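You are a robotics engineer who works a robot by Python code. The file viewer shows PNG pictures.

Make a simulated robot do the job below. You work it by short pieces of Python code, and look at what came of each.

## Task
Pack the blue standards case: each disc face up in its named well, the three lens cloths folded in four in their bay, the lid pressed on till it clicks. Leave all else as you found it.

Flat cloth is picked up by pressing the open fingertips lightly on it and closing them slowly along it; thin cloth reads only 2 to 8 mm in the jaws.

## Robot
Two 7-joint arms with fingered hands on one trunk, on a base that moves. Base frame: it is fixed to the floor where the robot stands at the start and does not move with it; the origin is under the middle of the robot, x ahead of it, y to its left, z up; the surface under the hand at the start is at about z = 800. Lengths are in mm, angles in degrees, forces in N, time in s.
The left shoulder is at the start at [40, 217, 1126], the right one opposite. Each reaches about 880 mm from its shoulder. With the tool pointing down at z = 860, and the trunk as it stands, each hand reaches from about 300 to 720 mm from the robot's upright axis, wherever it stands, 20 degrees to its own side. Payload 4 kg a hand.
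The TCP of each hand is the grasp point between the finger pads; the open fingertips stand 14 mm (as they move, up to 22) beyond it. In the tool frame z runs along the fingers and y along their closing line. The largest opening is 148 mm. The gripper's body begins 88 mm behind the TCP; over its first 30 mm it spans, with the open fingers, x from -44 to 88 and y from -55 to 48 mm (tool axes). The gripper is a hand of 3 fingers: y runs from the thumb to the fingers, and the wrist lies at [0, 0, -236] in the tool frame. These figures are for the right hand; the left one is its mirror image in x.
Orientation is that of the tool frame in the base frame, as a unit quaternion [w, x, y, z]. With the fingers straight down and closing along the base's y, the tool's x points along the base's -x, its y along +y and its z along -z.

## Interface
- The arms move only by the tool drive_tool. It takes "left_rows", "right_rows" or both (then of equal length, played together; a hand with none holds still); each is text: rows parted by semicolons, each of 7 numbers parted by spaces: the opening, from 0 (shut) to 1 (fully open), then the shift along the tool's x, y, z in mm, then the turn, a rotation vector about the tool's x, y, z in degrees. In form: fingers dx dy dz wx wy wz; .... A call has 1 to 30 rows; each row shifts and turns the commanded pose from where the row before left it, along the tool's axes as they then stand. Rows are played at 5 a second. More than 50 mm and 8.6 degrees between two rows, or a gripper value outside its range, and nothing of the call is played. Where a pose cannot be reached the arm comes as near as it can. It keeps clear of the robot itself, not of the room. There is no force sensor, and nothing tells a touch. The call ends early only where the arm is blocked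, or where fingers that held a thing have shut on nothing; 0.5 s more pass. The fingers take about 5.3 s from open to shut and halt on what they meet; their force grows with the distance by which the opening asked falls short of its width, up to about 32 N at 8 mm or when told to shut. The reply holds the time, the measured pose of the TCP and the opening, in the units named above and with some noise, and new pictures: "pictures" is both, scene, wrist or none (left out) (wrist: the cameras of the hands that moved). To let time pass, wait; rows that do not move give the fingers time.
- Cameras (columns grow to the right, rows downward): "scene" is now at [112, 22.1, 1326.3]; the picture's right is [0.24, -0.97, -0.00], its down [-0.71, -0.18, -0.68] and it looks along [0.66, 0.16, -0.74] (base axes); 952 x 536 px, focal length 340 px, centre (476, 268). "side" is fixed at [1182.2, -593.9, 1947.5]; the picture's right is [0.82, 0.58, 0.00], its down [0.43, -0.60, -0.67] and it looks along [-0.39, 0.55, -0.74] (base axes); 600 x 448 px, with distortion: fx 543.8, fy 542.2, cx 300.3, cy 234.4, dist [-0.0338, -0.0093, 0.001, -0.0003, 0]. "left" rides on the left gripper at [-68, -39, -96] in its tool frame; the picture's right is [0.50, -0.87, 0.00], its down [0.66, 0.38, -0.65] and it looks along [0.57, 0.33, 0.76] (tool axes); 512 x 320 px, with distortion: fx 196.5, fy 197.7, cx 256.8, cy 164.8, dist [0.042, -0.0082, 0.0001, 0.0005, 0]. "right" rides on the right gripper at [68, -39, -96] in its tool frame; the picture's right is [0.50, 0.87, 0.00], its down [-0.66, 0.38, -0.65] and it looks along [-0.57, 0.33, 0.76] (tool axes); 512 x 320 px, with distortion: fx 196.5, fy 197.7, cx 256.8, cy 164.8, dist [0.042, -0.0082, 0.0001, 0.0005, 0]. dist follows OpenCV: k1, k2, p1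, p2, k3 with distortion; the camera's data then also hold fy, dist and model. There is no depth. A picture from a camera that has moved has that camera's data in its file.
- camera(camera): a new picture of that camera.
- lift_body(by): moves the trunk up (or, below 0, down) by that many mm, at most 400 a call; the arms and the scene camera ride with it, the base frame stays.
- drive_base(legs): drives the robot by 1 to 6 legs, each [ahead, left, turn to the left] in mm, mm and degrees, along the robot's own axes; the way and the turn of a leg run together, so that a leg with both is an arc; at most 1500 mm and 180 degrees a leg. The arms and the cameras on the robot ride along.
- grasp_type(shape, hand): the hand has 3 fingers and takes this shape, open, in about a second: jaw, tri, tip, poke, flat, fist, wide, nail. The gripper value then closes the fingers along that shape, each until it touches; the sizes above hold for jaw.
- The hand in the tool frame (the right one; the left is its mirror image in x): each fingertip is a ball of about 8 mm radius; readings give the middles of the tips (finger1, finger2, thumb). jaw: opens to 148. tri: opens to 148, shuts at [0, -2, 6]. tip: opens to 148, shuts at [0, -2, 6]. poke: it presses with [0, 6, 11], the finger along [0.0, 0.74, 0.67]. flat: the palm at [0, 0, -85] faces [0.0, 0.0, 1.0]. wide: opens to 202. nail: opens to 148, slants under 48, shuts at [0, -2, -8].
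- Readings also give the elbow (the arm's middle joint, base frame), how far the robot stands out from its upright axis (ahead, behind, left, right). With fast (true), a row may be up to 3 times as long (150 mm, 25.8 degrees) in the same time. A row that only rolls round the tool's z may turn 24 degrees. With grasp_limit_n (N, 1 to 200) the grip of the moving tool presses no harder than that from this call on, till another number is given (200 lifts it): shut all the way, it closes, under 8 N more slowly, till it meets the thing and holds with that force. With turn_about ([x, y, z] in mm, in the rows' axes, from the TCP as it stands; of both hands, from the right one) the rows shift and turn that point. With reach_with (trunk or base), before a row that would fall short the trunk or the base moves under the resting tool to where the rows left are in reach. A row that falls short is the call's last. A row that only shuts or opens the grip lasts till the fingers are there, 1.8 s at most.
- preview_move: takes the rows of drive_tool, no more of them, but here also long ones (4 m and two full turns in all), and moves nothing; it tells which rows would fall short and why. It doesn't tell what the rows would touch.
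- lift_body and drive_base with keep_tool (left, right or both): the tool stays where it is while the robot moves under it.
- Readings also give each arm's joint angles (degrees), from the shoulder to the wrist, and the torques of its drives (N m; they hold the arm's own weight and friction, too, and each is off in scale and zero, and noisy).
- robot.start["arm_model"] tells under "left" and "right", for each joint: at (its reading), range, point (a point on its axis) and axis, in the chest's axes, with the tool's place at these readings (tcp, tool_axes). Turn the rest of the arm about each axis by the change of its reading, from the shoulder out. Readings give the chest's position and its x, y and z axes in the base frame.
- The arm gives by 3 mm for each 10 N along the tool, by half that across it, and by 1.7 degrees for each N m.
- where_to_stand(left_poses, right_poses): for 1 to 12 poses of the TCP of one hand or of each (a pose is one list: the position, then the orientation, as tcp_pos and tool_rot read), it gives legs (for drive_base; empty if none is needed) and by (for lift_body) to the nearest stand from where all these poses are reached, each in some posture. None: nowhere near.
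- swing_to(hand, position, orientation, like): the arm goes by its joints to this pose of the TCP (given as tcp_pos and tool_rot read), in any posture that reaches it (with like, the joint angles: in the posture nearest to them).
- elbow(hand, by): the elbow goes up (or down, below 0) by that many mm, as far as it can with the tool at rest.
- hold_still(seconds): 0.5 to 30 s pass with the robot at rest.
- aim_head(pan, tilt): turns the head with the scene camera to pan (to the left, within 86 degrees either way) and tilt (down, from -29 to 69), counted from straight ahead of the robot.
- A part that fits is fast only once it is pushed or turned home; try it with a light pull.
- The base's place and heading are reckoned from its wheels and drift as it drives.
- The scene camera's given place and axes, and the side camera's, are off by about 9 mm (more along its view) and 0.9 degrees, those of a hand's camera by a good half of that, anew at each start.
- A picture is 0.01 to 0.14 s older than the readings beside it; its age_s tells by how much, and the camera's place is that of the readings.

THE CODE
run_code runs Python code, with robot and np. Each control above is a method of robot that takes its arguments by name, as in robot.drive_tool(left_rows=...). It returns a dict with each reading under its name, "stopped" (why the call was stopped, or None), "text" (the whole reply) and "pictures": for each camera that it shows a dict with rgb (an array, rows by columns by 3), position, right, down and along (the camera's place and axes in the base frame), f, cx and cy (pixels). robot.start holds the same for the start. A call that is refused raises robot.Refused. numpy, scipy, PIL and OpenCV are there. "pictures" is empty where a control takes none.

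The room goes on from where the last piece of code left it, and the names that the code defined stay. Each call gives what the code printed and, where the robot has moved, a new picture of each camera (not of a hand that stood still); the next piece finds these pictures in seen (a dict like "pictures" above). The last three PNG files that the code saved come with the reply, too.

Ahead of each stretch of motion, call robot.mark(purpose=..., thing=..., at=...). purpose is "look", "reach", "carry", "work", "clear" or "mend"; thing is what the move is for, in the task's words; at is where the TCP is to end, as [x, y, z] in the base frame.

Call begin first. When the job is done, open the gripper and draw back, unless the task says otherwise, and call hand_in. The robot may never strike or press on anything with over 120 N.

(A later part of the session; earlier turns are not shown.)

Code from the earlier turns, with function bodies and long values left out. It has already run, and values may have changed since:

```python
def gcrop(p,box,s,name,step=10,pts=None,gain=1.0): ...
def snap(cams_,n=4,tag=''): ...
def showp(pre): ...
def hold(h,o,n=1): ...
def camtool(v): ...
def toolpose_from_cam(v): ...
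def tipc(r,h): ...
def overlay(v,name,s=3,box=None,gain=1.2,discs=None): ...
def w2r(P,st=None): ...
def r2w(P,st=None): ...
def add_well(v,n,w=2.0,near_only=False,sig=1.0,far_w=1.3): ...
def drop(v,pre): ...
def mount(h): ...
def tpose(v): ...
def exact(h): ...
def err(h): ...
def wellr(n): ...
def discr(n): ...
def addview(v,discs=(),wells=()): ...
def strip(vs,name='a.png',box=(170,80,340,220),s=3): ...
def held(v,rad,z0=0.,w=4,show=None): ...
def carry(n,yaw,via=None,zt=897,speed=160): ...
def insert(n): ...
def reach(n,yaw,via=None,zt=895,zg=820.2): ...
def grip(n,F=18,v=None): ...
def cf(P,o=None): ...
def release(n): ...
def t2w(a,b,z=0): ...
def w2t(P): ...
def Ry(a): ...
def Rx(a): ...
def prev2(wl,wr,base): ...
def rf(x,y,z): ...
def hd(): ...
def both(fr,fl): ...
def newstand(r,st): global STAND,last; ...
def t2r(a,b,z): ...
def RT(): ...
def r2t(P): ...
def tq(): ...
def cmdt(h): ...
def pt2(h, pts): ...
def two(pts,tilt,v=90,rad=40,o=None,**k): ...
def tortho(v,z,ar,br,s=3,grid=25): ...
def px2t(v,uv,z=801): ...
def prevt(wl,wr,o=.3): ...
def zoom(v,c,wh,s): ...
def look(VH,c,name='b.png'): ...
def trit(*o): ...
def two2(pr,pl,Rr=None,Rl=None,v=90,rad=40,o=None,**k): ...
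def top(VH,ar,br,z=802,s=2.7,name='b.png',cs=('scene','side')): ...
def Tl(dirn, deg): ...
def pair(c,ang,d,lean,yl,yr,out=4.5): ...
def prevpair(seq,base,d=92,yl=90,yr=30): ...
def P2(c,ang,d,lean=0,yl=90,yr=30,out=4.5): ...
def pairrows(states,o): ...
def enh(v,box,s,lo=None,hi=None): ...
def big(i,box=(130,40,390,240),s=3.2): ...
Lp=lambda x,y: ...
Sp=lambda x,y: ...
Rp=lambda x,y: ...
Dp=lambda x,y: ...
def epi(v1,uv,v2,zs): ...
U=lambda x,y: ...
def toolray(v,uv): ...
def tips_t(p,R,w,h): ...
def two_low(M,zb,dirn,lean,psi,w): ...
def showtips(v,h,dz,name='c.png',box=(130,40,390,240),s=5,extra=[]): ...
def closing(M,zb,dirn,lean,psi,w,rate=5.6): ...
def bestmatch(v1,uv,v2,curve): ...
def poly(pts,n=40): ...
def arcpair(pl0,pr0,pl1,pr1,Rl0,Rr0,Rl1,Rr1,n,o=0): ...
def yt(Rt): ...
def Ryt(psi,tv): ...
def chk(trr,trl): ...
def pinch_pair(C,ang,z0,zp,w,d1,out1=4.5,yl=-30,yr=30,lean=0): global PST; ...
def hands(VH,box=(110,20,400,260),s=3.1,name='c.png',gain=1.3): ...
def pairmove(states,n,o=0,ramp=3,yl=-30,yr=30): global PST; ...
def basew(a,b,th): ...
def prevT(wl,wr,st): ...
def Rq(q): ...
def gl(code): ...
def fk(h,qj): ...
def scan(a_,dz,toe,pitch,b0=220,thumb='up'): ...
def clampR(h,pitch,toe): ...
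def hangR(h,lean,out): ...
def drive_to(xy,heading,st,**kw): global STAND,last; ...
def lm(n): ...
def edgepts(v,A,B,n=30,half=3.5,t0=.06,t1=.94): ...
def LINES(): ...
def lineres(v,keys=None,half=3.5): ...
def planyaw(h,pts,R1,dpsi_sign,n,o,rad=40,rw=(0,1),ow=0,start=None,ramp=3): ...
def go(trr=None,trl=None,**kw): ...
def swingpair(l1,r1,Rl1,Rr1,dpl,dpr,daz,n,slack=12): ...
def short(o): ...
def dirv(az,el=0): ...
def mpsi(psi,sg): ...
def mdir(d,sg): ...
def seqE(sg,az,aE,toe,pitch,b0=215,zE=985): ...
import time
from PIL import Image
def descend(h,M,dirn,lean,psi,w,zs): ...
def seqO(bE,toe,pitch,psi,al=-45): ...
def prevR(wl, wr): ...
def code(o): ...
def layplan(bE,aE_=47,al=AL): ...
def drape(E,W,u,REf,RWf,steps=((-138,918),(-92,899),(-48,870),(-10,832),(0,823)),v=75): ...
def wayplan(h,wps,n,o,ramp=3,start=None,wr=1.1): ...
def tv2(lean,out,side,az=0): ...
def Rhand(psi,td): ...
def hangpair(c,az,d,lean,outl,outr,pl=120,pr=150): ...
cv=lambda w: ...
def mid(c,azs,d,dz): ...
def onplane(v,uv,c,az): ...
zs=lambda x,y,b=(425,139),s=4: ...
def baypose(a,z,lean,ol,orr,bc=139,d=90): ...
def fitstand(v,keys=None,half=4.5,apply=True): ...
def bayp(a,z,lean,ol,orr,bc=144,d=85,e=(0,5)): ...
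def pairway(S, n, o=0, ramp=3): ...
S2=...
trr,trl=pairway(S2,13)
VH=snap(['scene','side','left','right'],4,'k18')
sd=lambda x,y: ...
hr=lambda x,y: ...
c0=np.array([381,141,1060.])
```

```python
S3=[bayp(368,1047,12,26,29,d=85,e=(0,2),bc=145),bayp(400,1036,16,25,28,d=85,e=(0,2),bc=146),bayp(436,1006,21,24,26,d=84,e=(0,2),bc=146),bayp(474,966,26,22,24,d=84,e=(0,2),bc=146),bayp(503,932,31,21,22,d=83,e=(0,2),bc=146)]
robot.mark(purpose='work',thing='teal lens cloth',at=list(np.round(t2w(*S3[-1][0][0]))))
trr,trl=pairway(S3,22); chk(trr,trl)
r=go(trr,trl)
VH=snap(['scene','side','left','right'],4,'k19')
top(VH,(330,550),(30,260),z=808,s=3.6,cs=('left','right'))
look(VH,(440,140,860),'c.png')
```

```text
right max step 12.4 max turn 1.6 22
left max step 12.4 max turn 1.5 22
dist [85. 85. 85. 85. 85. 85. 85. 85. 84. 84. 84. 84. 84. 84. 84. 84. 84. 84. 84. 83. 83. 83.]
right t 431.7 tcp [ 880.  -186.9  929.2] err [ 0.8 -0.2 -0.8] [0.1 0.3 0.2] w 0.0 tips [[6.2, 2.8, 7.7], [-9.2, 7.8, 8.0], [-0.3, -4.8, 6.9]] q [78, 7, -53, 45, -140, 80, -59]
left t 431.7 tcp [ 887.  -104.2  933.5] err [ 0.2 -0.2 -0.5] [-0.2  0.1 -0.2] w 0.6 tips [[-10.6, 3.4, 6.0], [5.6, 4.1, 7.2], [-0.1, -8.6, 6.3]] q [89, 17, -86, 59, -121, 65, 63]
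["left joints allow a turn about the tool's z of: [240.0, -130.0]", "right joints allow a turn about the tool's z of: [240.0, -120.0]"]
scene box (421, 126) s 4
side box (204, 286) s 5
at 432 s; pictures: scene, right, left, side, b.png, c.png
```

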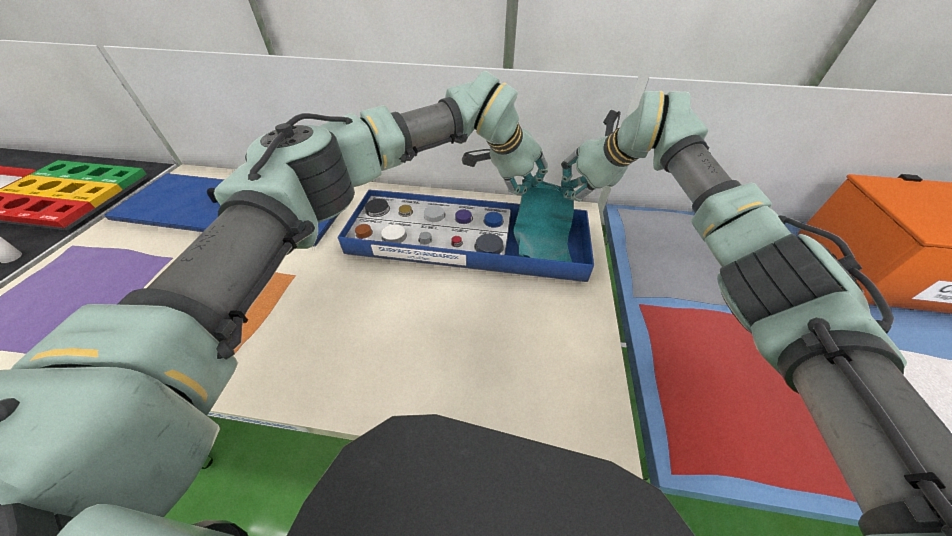

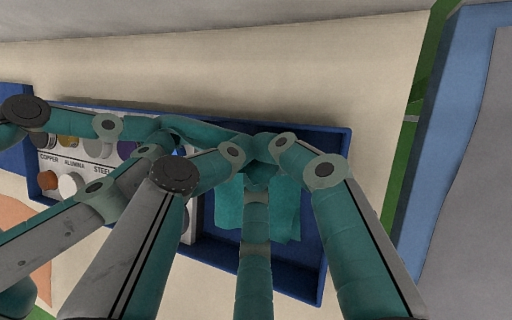

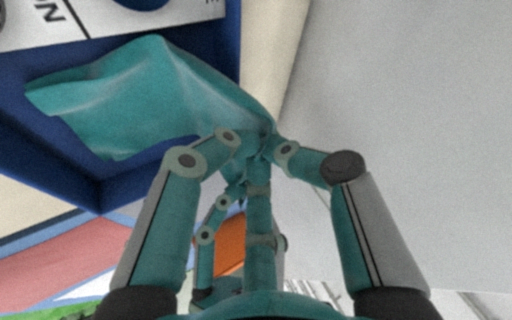

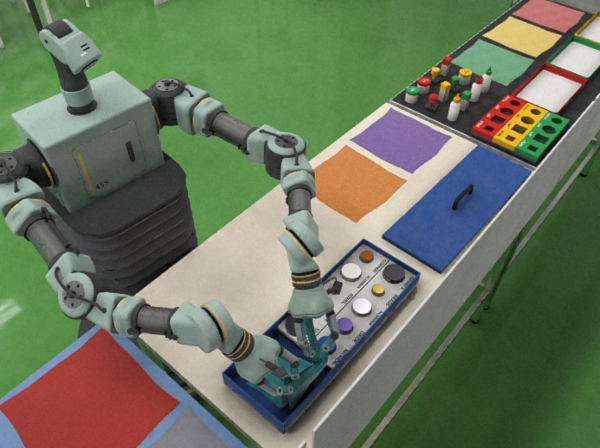

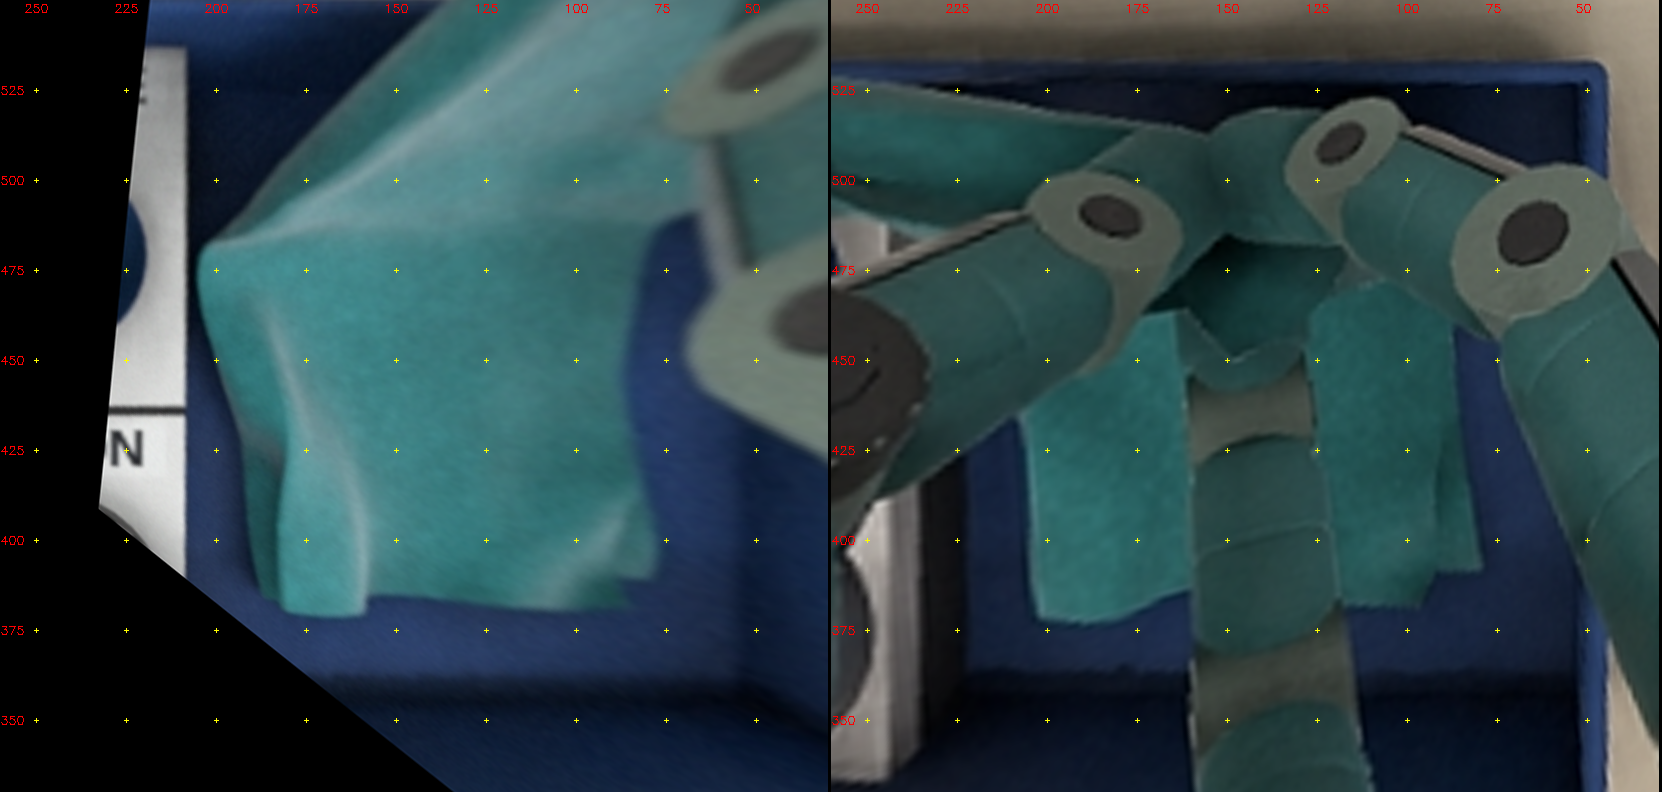

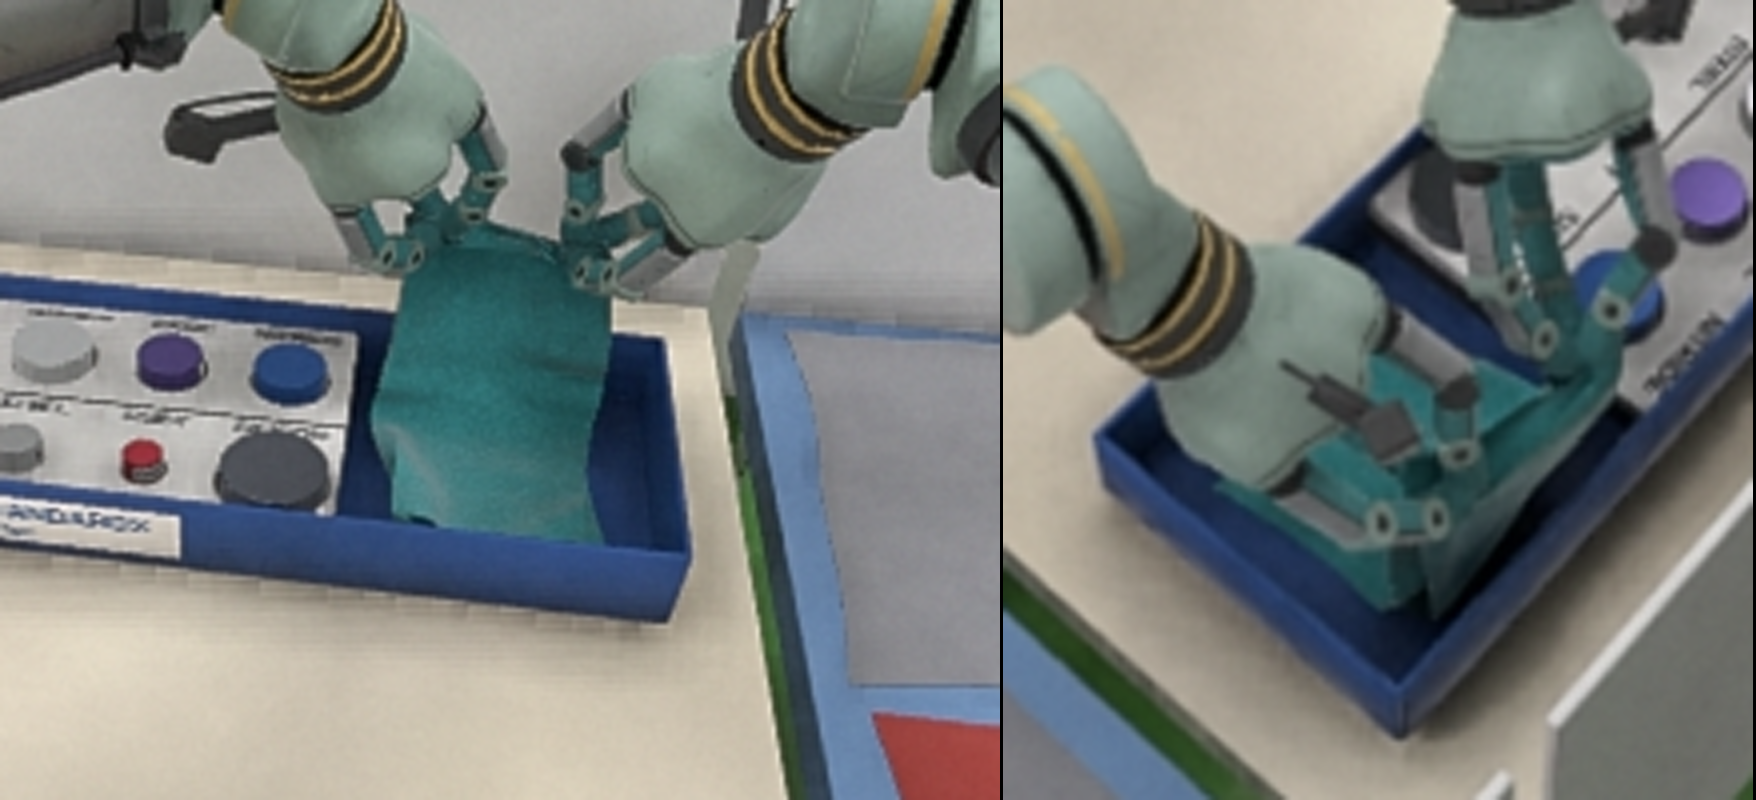

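```python
def fingerpts(p,R,w,h):
    f=w/50; st=[(8+25*f,6),(22+22*f,-10),(41+16*f,-42),(40,-88)]; out=[]
    for ang in(30,150,270):
        d=np.array([np.cos(np.radians(ang)),np.sin(np.radians(ang)),0]); Q=np.array([d*r_+[0,0,z_] for r_,z_ in st])
        for A,B in zip(Q,Q[1:]): out+=[A+(B-A)*t for t in np.linspace(0,1,8)]
    X=np.array(out)@R.T+p; rad=np.full(len(X),10.)
    cam=np.array([68*(1 if h=='right' else -1),-39,-96])@R.T+p
    return np.vstack([X,cam]),np.r_[rad,25]
BOX=dict(near=((349,49,799),(355,571.5,849)),far=((524,49,799),(529.5,571.5,849)),right=((349,49,799),(529.5,54.5,849)),insert=((355,224,799),(524,566,834.5)),discs=((360,230,799),(520,560,846.5)),panel=((575,-100,799),(600,1300,1150)))
def clear(p,R,w,h):
    X,rad=fingerpts(np.array(p,float),R,w,h); o={}
    for k,(A,B) in BOX.items(): o[k]=float((np.linalg.norm(np.maximum(np.maximum(np.array(A)-X,X-np.array(B)),0),axis=1)-rad).min())
    k=min(o,key=o.get); return k,round(o[k],1)
for z in(846,840,834):
    for lean,ol,orr in((8,16,16),(4,13,13),(4,16,10)):
        L,R_=bayp(400,z,lean,ol,orr,bc=140,d=82,e=(-2,0))
        print(z,lean,ol,orr,[clear(*cv(L),w,'left') for w in(0,22)],[clear(*cv(R_),w,'right') for w in(0,22)],code(prevt([cv(L)],[cv(R_)])))
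```

```text
846 8 16 16 [('near', 8.5), ('near', 1.2)] [('right', 9.2), ('right', 2.5)] ok
846 4 13 13 [('near', 11.1), ('near', 3.8)] [('right', 10.3), ('right', 3.6)] ok
846 4 16 10 [('near', 10.7), ('near', 3.3)] [('right', 11.7), ('right', 4.8)] ok
840 8 16 16 [('near', 4.7), ('near', -2.2)] [('right', 5.2), ('right', -1.1)] ok
840 4 13 13 [('near', 7.8), ('near', 0.9)] [('right', 6.4), ('right', 0.1)] ok
840 4 16 10 [('near', 7.3), ('near', 0.2)] [('right', 8.2), ('right', 1.5)] ok
834 8 16 16 [('near', 1.0), ('near', -5.5)] [('right', 1.1), ('right', -4.6)] ok
834 4 13 13 [('near', 4.5), ('near', -2.1)] [('right', 2.6), ('right', -3.4)] ok
834 4 16 10 [('near', 3.9), ('near', -2.9)] [('right', 4.6), ('right', -1.8)] ok
at 432 s; pictures: scene, side
```

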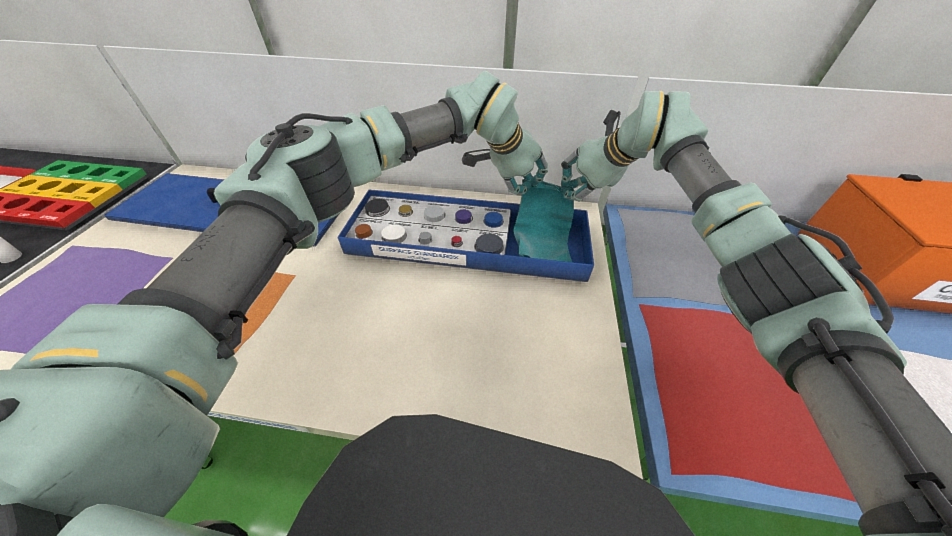

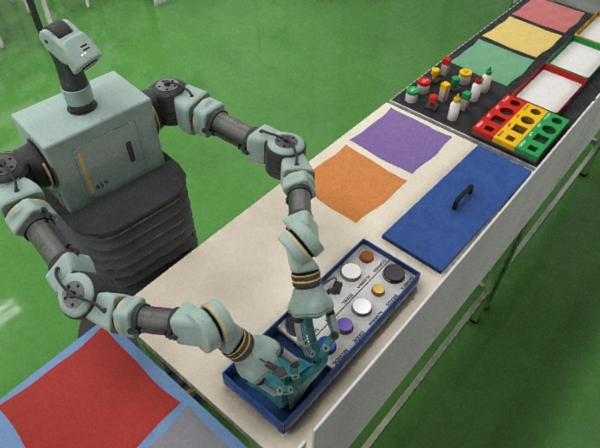

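```python
S4=[bayp(497,916,30,20,20,d=83,e=(0,2),bc=145),bayp(468,888,25,19,16,d=83,e=(-1,1.5),bc=144),bayp(438,862,19,17,12,d=82,e=(-1.5,1),bc=143),bayp(408,843,13,16,10,d=82,e=(-2,0),bc=142)]
L,R_=S4[-1]; print([clear(*cv(L),w,'left') for w in(0,22)],[clear(*cv(R_),w,'right') for w in(0,22)])
robot.mark(purpose='work',thing='teal lens cloth',at=list(np.round(t2w(*S4[-1][0][0]))))
trr,trl=pairway(S4,14); chk(trr,trl)
r=go(trr,trl)
VH=snap(['scene','side','left','right'],4,'k20')
top(VH,(330,550),(30,260),z=815,s=3.6,cs=('left','right'))
look(VH,(440,140,840),'c.png')
```

```text
[('near', 9.3), ('near', 2.8)] [('near', 11.6), ('near', 4.5)]
right max step 11.6 max turn 2.2 14
left max step 12.3 max turn 1.9 14
dist [83. 83. 83. 83. 83. 83. 83. 83. 82. 82. 82. 82. 82. 82.]
right t 435.1 tcp [ 786.5 -181.   843.1] err [0.2 0.6 0.1] [ 0.  -0.1  0.3] w 0.0 tips [[6.2, 2.8, 7.7], [-9.2, 7.8, 8.0], [-0.3, -4.8, 6.9]] q [76, 10, -68, 57, -143, 98, -53]
left t 435.1 tcp [789.6 -99.6 842.2] err [-0.2 -0.  -0.8] [-0.2  0.   0.1] w 0.6 tips [[-10.6, 3.4, 6.0], [5.6, 4.1, 7.2], [0.0, -9.3, 5.1]] q [85, 18, -91, 68, -117, 76, 65]
["left joints allow a turn about the tool's z of: [240.0, -130.0]", "right joints allow a turn about the tool's z of: [230.0, -130.0]"]
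scene box (420, 134) s 4
side box (205, 288) s 5
at 435 s; pictures: scene, right, left, side, b.png, c.png
```

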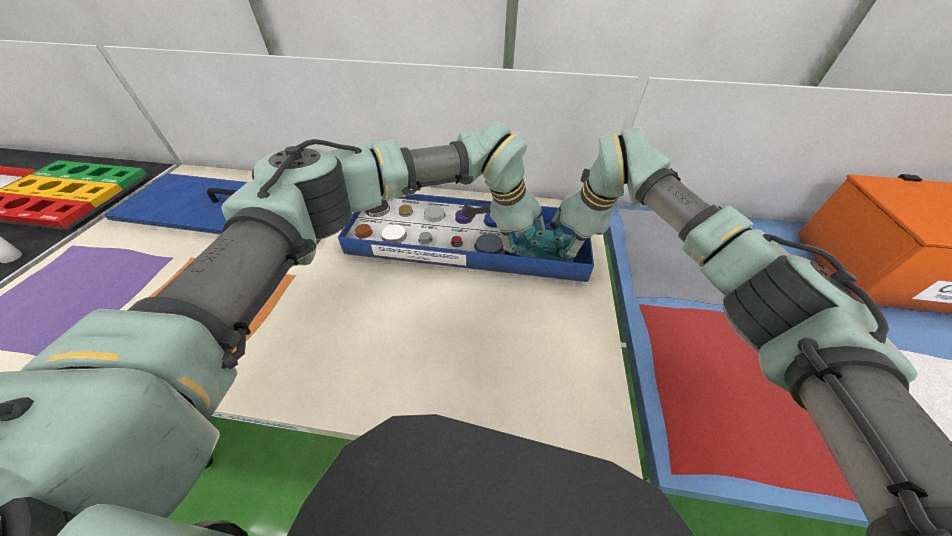

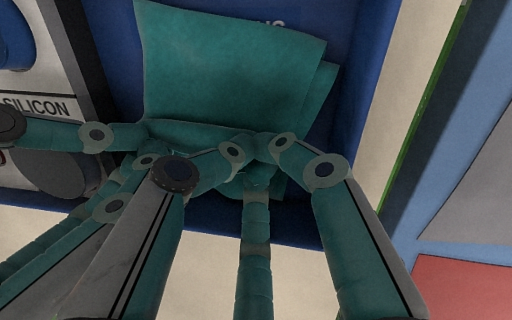

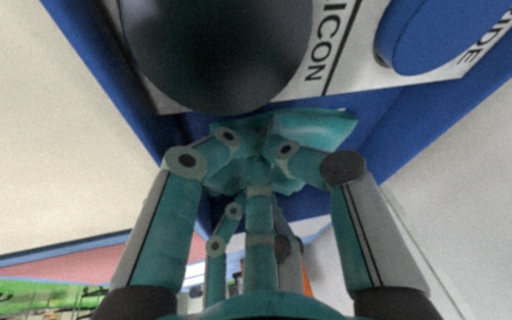

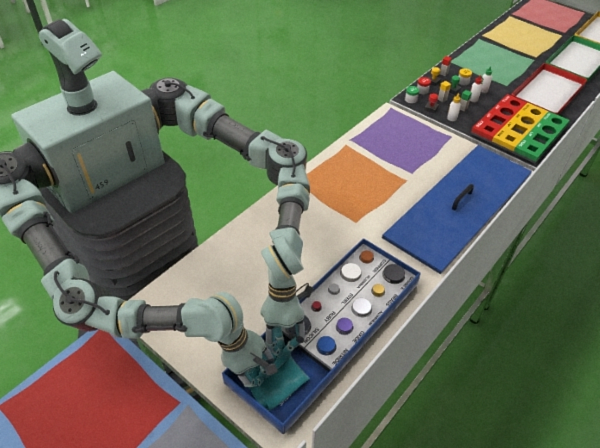

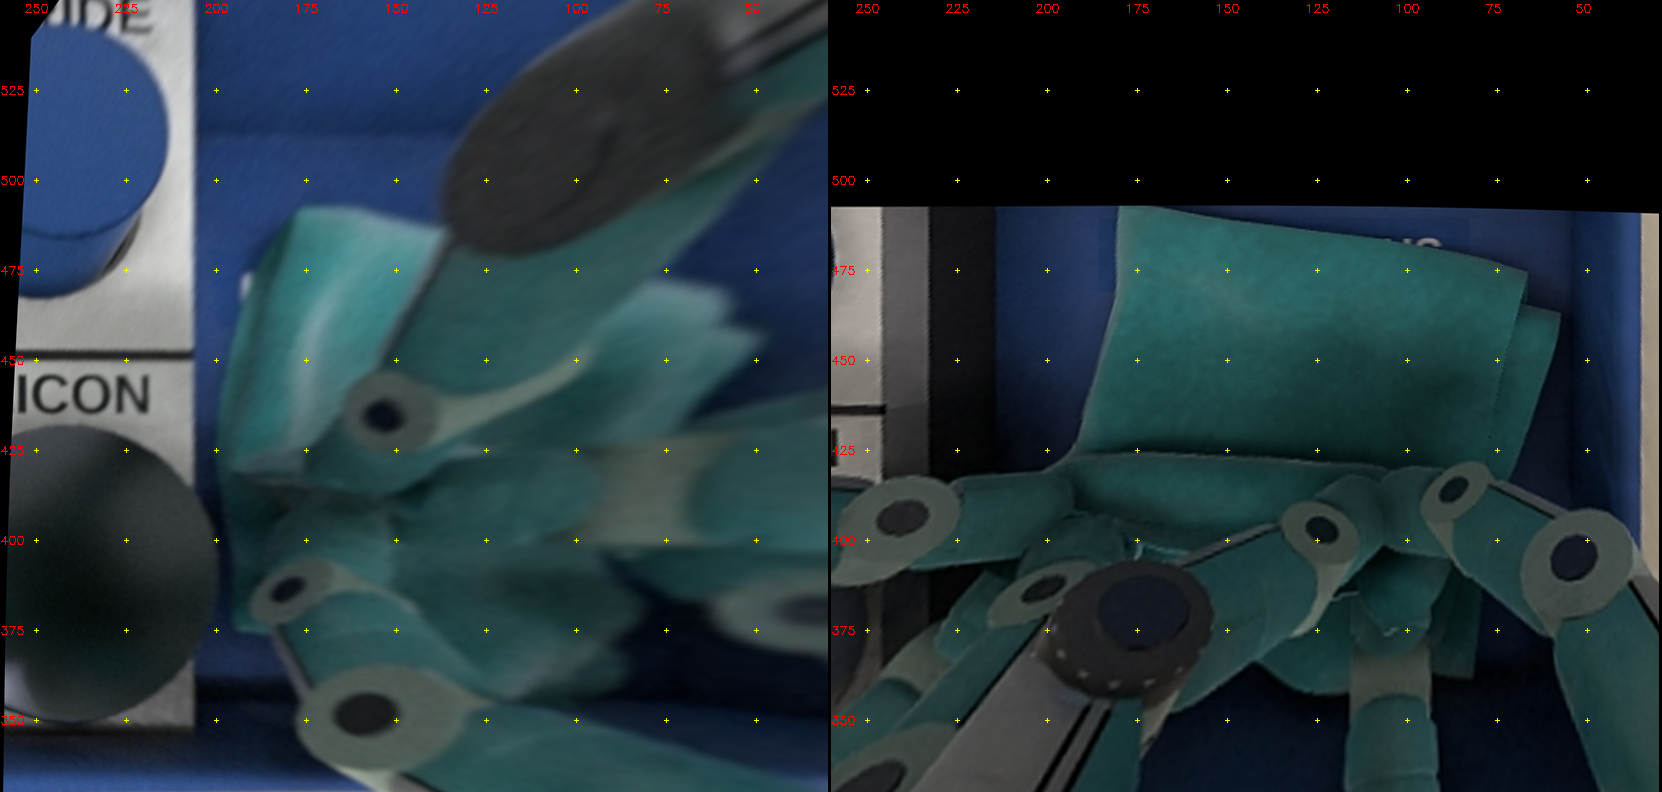

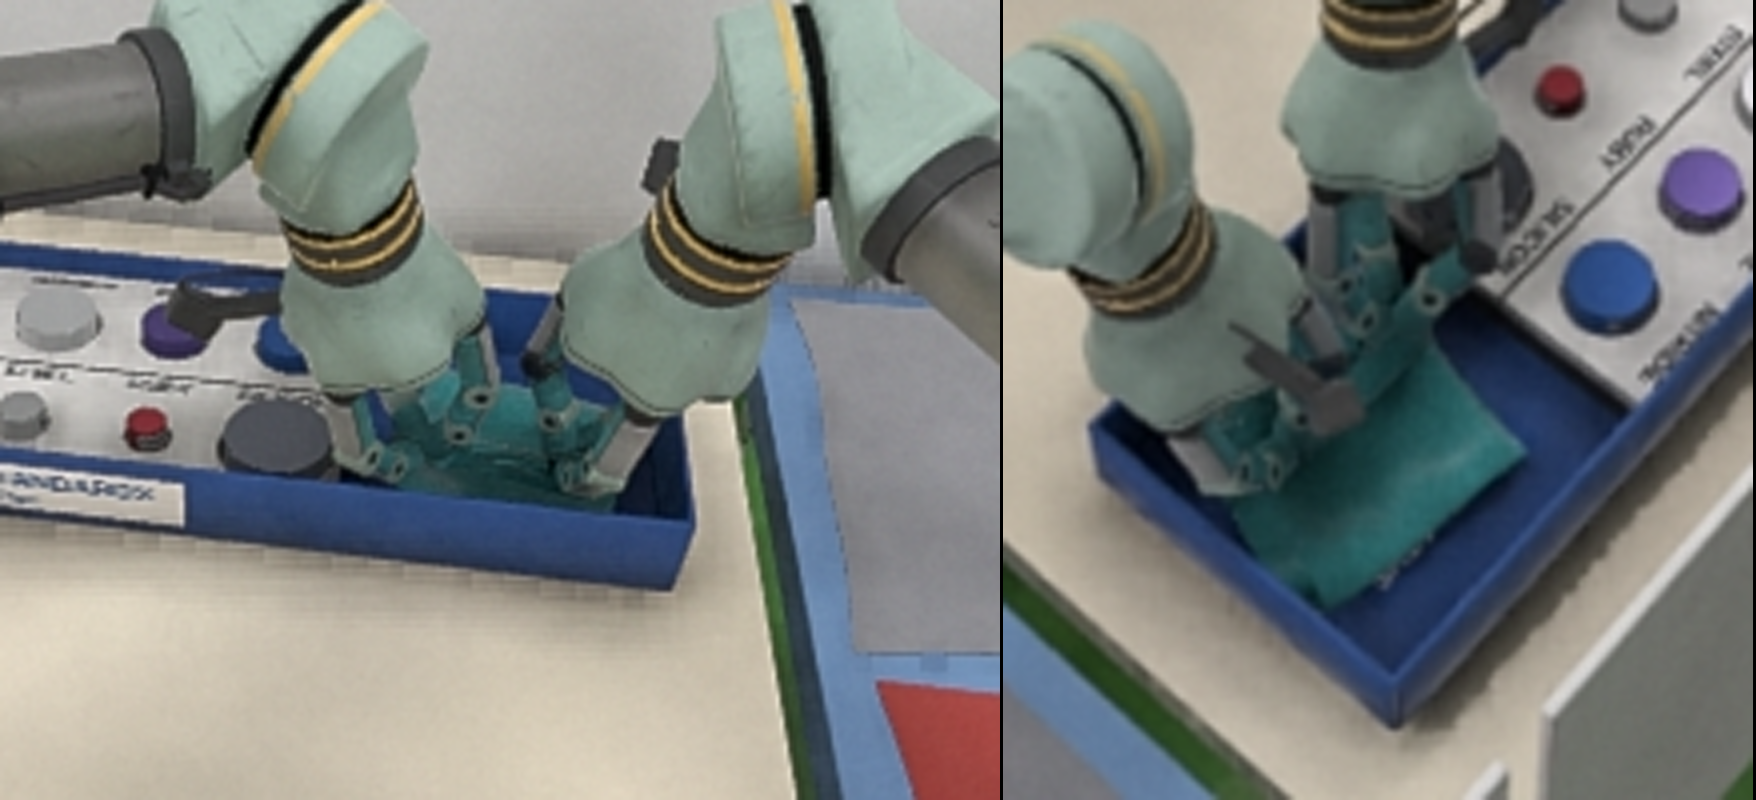

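```python
Sx=bayp(396,847,8,15,10,d=82,e=(1,0),bc=143)
L,R_=Sx; print([clear(*cv(L),w,'left') for w in(0,18)],[clear(*cv(R_),w,'right') for w in(0,18)])
robot.mark(purpose='work',thing='teal lens cloth',at=list(np.round(t2w(*L[0]))))
trr,trl=pairway([Sx],3,ramp=1)
r=go(trr,trl,quiet=True)
robot.mark(purpose='clear',thing='teal lens cloth',at=list(np.round(t2w(330,230,990))))
o=18/148
trr,trl=hold('right',o,1),hold('left',o,1)
r=go(trr,trl,quiet=True)
S5=[bayp(394,862,8,15,10,d=84,e=(1,0),bc=143),bayp(386,900,8,14,10,d=100,e=(0,0),bc=143),bayp(335,975,6,8,8,d=230,e=(0,0),bc=150)]
trr,trl=pairway(S5,12,o=[o,o,o,o,24/148,34/148,50/148]); chk(trr,trl)
r=go(trr,trl)
VH=snap(['scene','side','left','right'],4,'k21')
top(VH,(330,550),(30,260),z=815,s=3.6,cs=('scene','side'))
look(VH,(440,140,840),'c.png')
```

```text
[('near', 8.6), ('near', 2.5)] [('near', 6.1), ('near', -0.3)]
right max step 18.0 max turn 0.6 12
left max step 19.3 max turn 1.1 12
dist [ 82.  84.  89.  97. 108. 122. 139. 159. 183. 205. 222. 230.]
right t 440.8 tcp [ 705.2 -241.8  975.3] err [-0.3 -1.4  0.3] [-0.2  0.1 -0. ] w 48.2 tips [[28.9, 16.7, 5.8], [-28.3, 16.4, 6.5], [-0.3, -33.7, 6.3]] q [90, 23, -73, 75, -134, 120, -55]
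left t 440.8 tcp [726.5 -10.3 974.7] err [-0.1  1.1 -0.3] [-0.2  0.1 -0.1] w 49.6 tips [[-29.3, 15.8, 5.7], [29.4, 15.8, 6.0], [0.5, -33.4, 5.9]] q [103, 28, -95, 85, -111, 99, 62]
["left joints allow a turn about the tool's z of: [230.0, -140.0]", "right joints allow a turn about the tool's z of: [240.0, -120.0]"]
scene box (420, 134) s 4
side box (205, 288) s 5
at 441 s; pictures: scene, right, left, side, b.png, c.png
```

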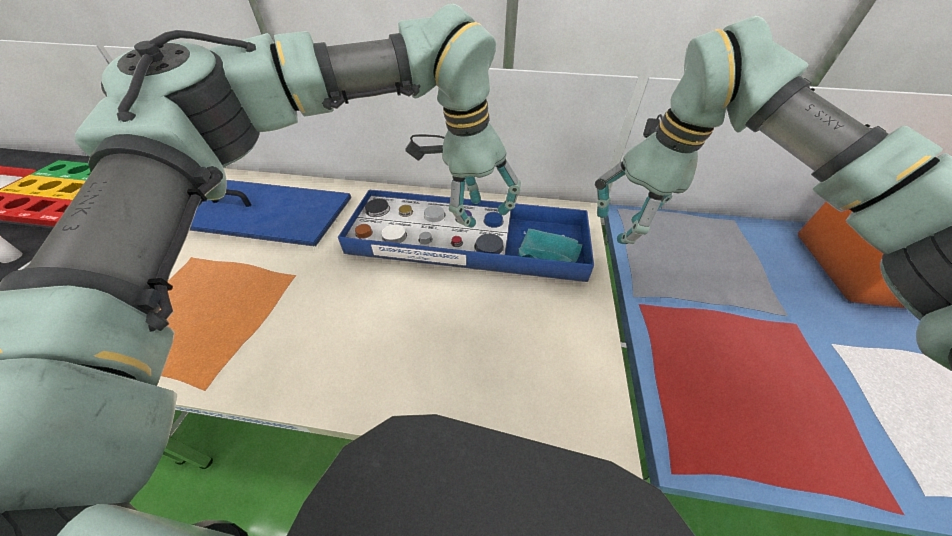

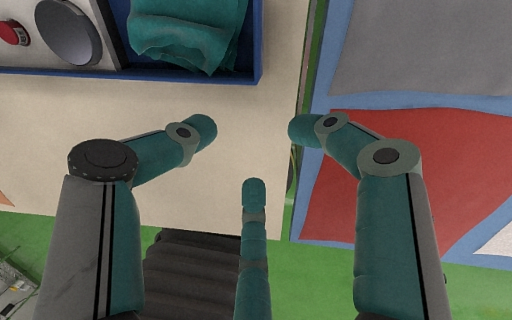

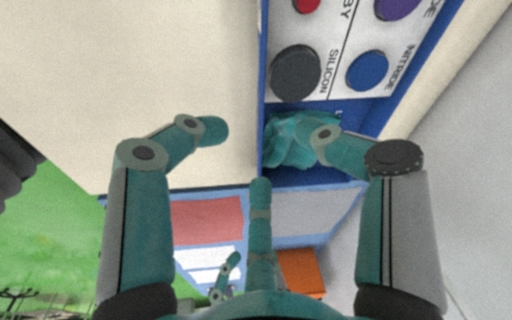

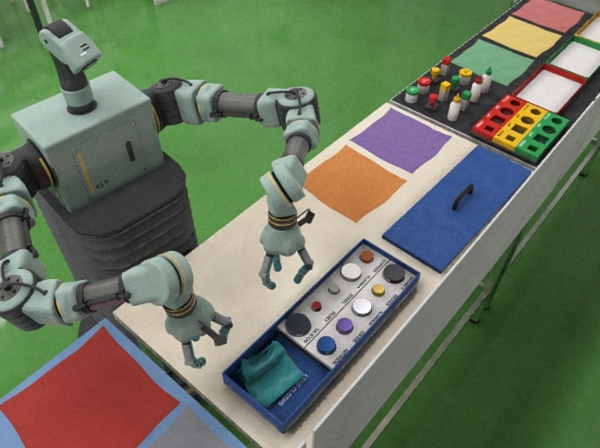

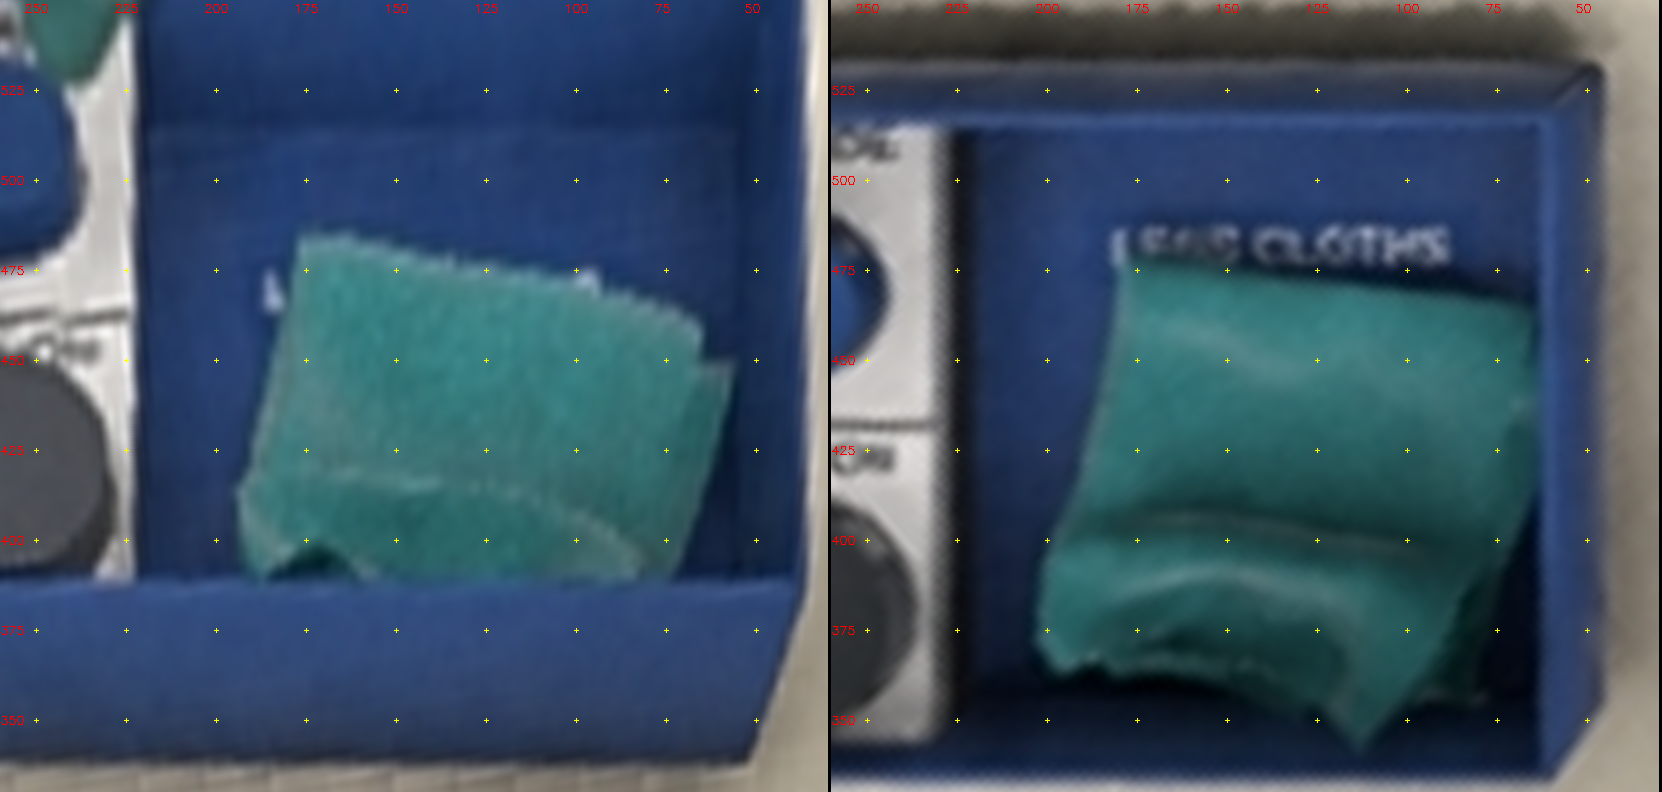

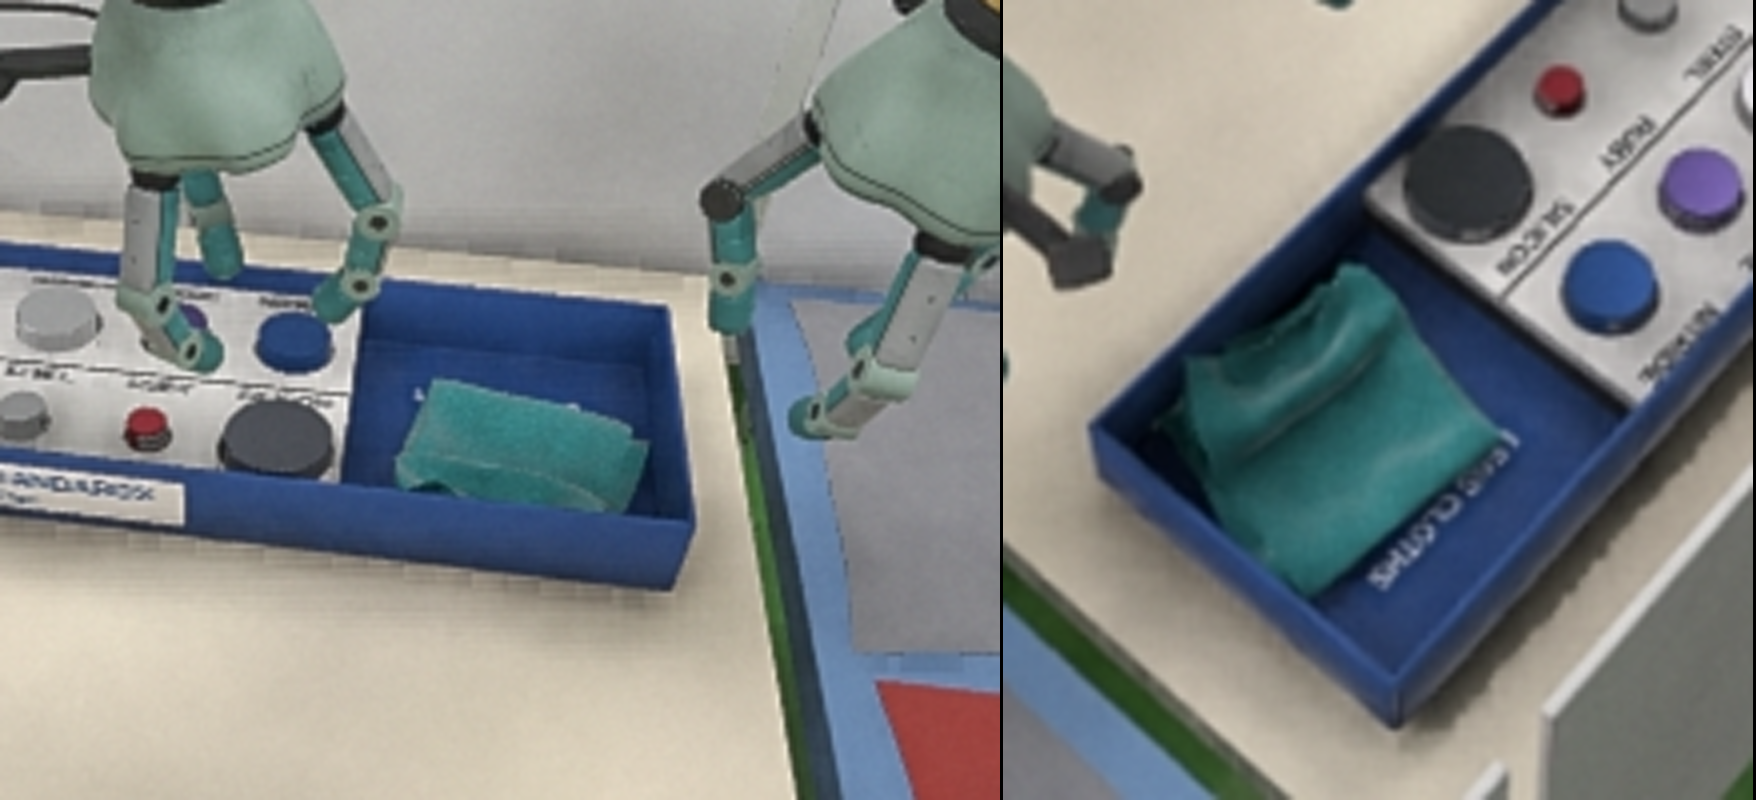

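```python
Image.fromarray(enh(VH['right'],(100,0,280,100),8)).save('a.png')
Image.fromarray(enh(VH['left'],(240,90,380,200),8)).save('b.png')
Image.fromarray(enh(VH['side'],(215,325,325,425),10)).save('c.png')
```

```text
at 441 s; pictures: a.png, b.png, c.png
```

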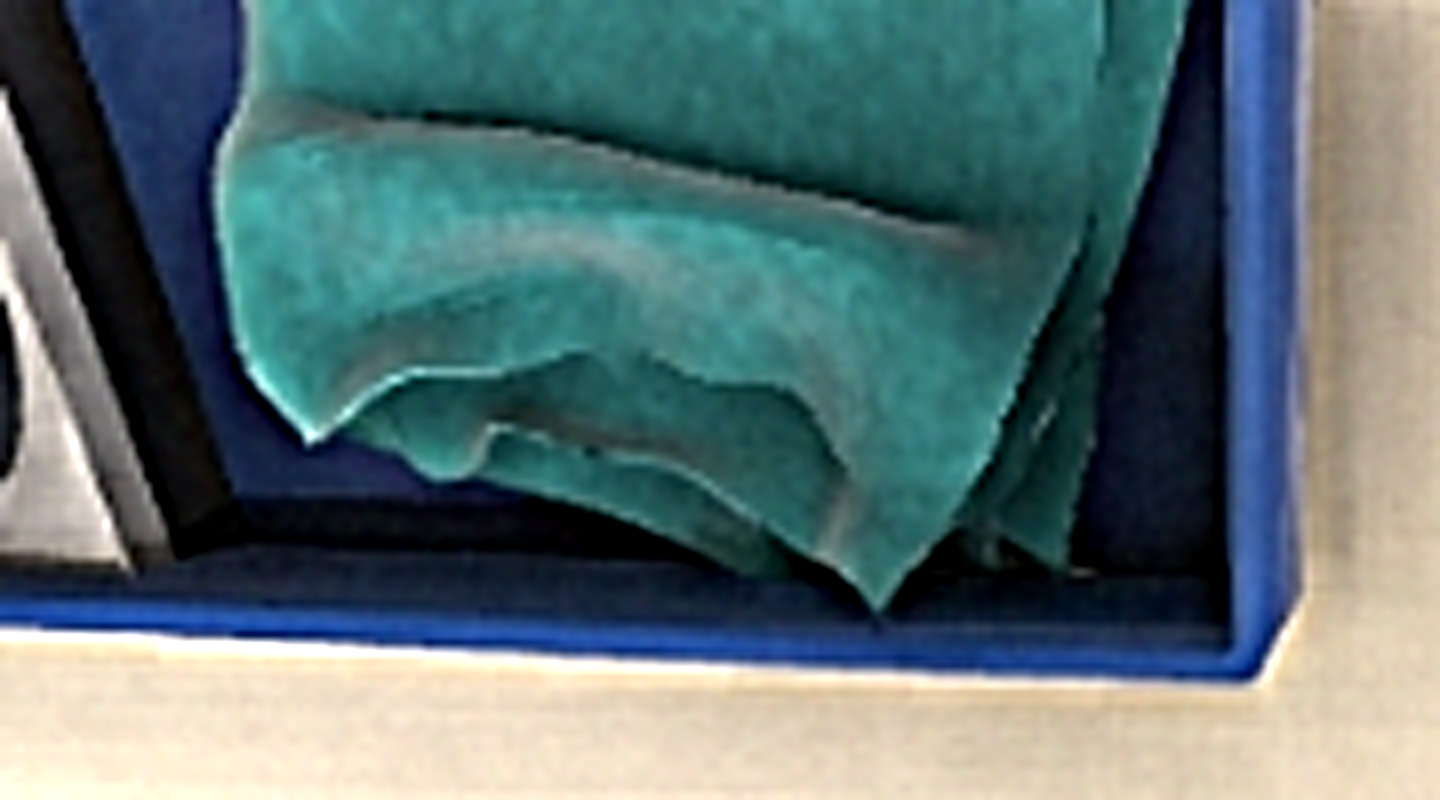

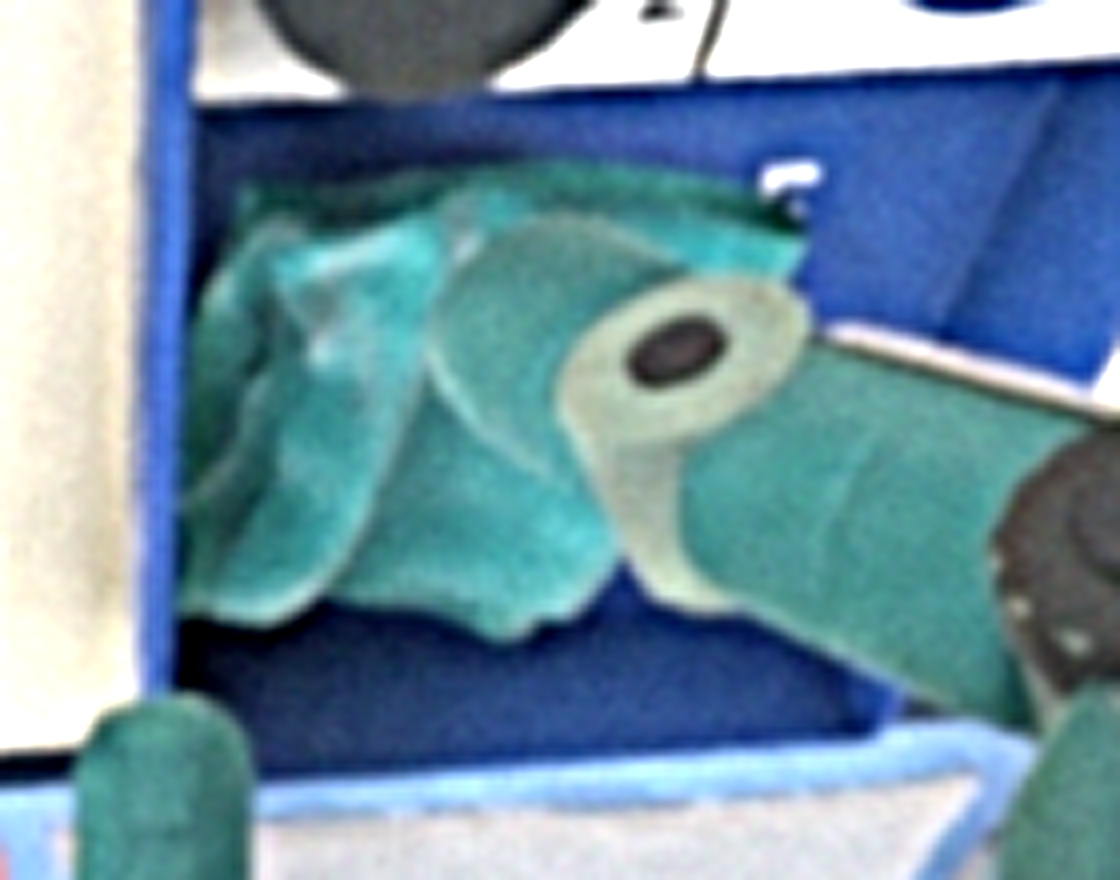

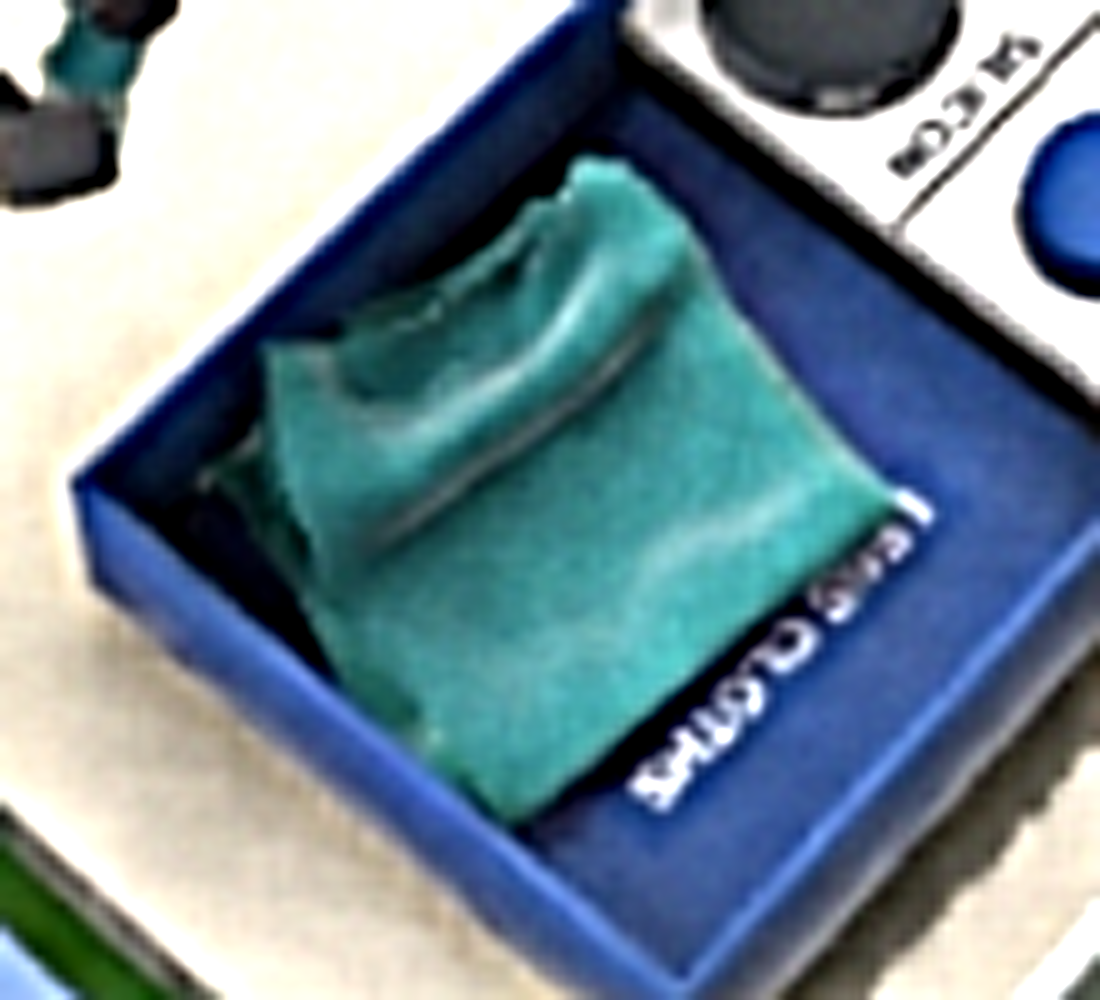

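```python
R8=lambda x,y:(100+x/8-.45,y/8-.45); L8=lambda x,y:(240+x/8-.45,90+y/8-.45); S10=lambda x,y:(215+x/10-.45,325+y/10-.45)
print('open top corner',trit((VH['right'],R8(878,612)),(VH['side'],S10(262,345))))
print('closed top corner',trit((VH['right'],R8(312,440)),(VH['side'],S10(578,160)),(VH['left'],L8(275,268))))
print('open low corner',trit((VH['right'],R8(1065,568)),(VH['side'],S10(205,478))))
print('hump left',trit((VH['right'],R8(222,160)),(VH['side'],S10(690,225))))
sc=lambda x,y:zs(x,y,(420,134),4)
print('centre corner',trit((VH['scene'],sc(435,382)),(VH['side'],S10(895,505)),(VH['left'],L8(808,245))))
print('far right',trit((VH['scene'],sc(630,428)),(VH['side'],S10(510,820))))
print('hump',bestmatch(VH['scene'],sc(500,461),VH['right'],poly([R8(260,125),R8(500,125),R8(700,175),R8(960,240)])))
print('hump',bestmatch(VH['scene'],sc(500,461),VH['side'],poly([S10(660,270),S10(560,370),S10(400,480)])))
```

```text
open top corner (array([356.3, 101.8, 847.7]), np.float64(0.1))
closed top corner (array([371.3, 188.5, 832.9]), np.float64(1.4))
open low corner (array([356.8,  81.2, 817. ]), np.float64(1.1))
hump left (array([403.2, 192. , 831.4]), np.float64(1.6))
centre corner (array([478.5, 175.9, 818. ]), np.float64(0.4))
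far right (array([462.3,  66.1, 812.4]), np.float64(0.3))
hump (array([406.3, 139.6, 827.7]), np.float64(0.1))
hump (array([402.8, 140.1, 830.9]), np.float64(0.1))
at 441 s; pictures: none, as the robot has not moved
```

```python
robot.mark(purpose='reach',thing='orange lens cloth',at=list(np.round(t2w(162,897,814))))
r=drive_to(t2w(-390,776),-5.3,'st7')
VH=snap(['scene','side','left','right'],4,'m0')
print(lineres(VH['scene'],half=5))
print(cmdt('left'),cmdt('right'))
top(VH,(-20,340),(590,970),s=2.2)
```

```text
leg [-159.5  566.3] 5.629726666023464 wanted [ 51.6 564. ] got [53.8, 562.4, -5.6] None
{'front': (26, -0.15, 0.3), 'right': (9, 2.6, 0.5), 'cfar': (27, -0.2, 0.1), 'cleft': (28, 0.9, 2.7), 'cright': (6, -2.55, 0.65), 'cbot': (30, -0.7, 0.55)}
[196.4 891.5 974.4] [218.8 660.3 974.7]
at 444 s; pictures: scene, right, left, side, b.png
```

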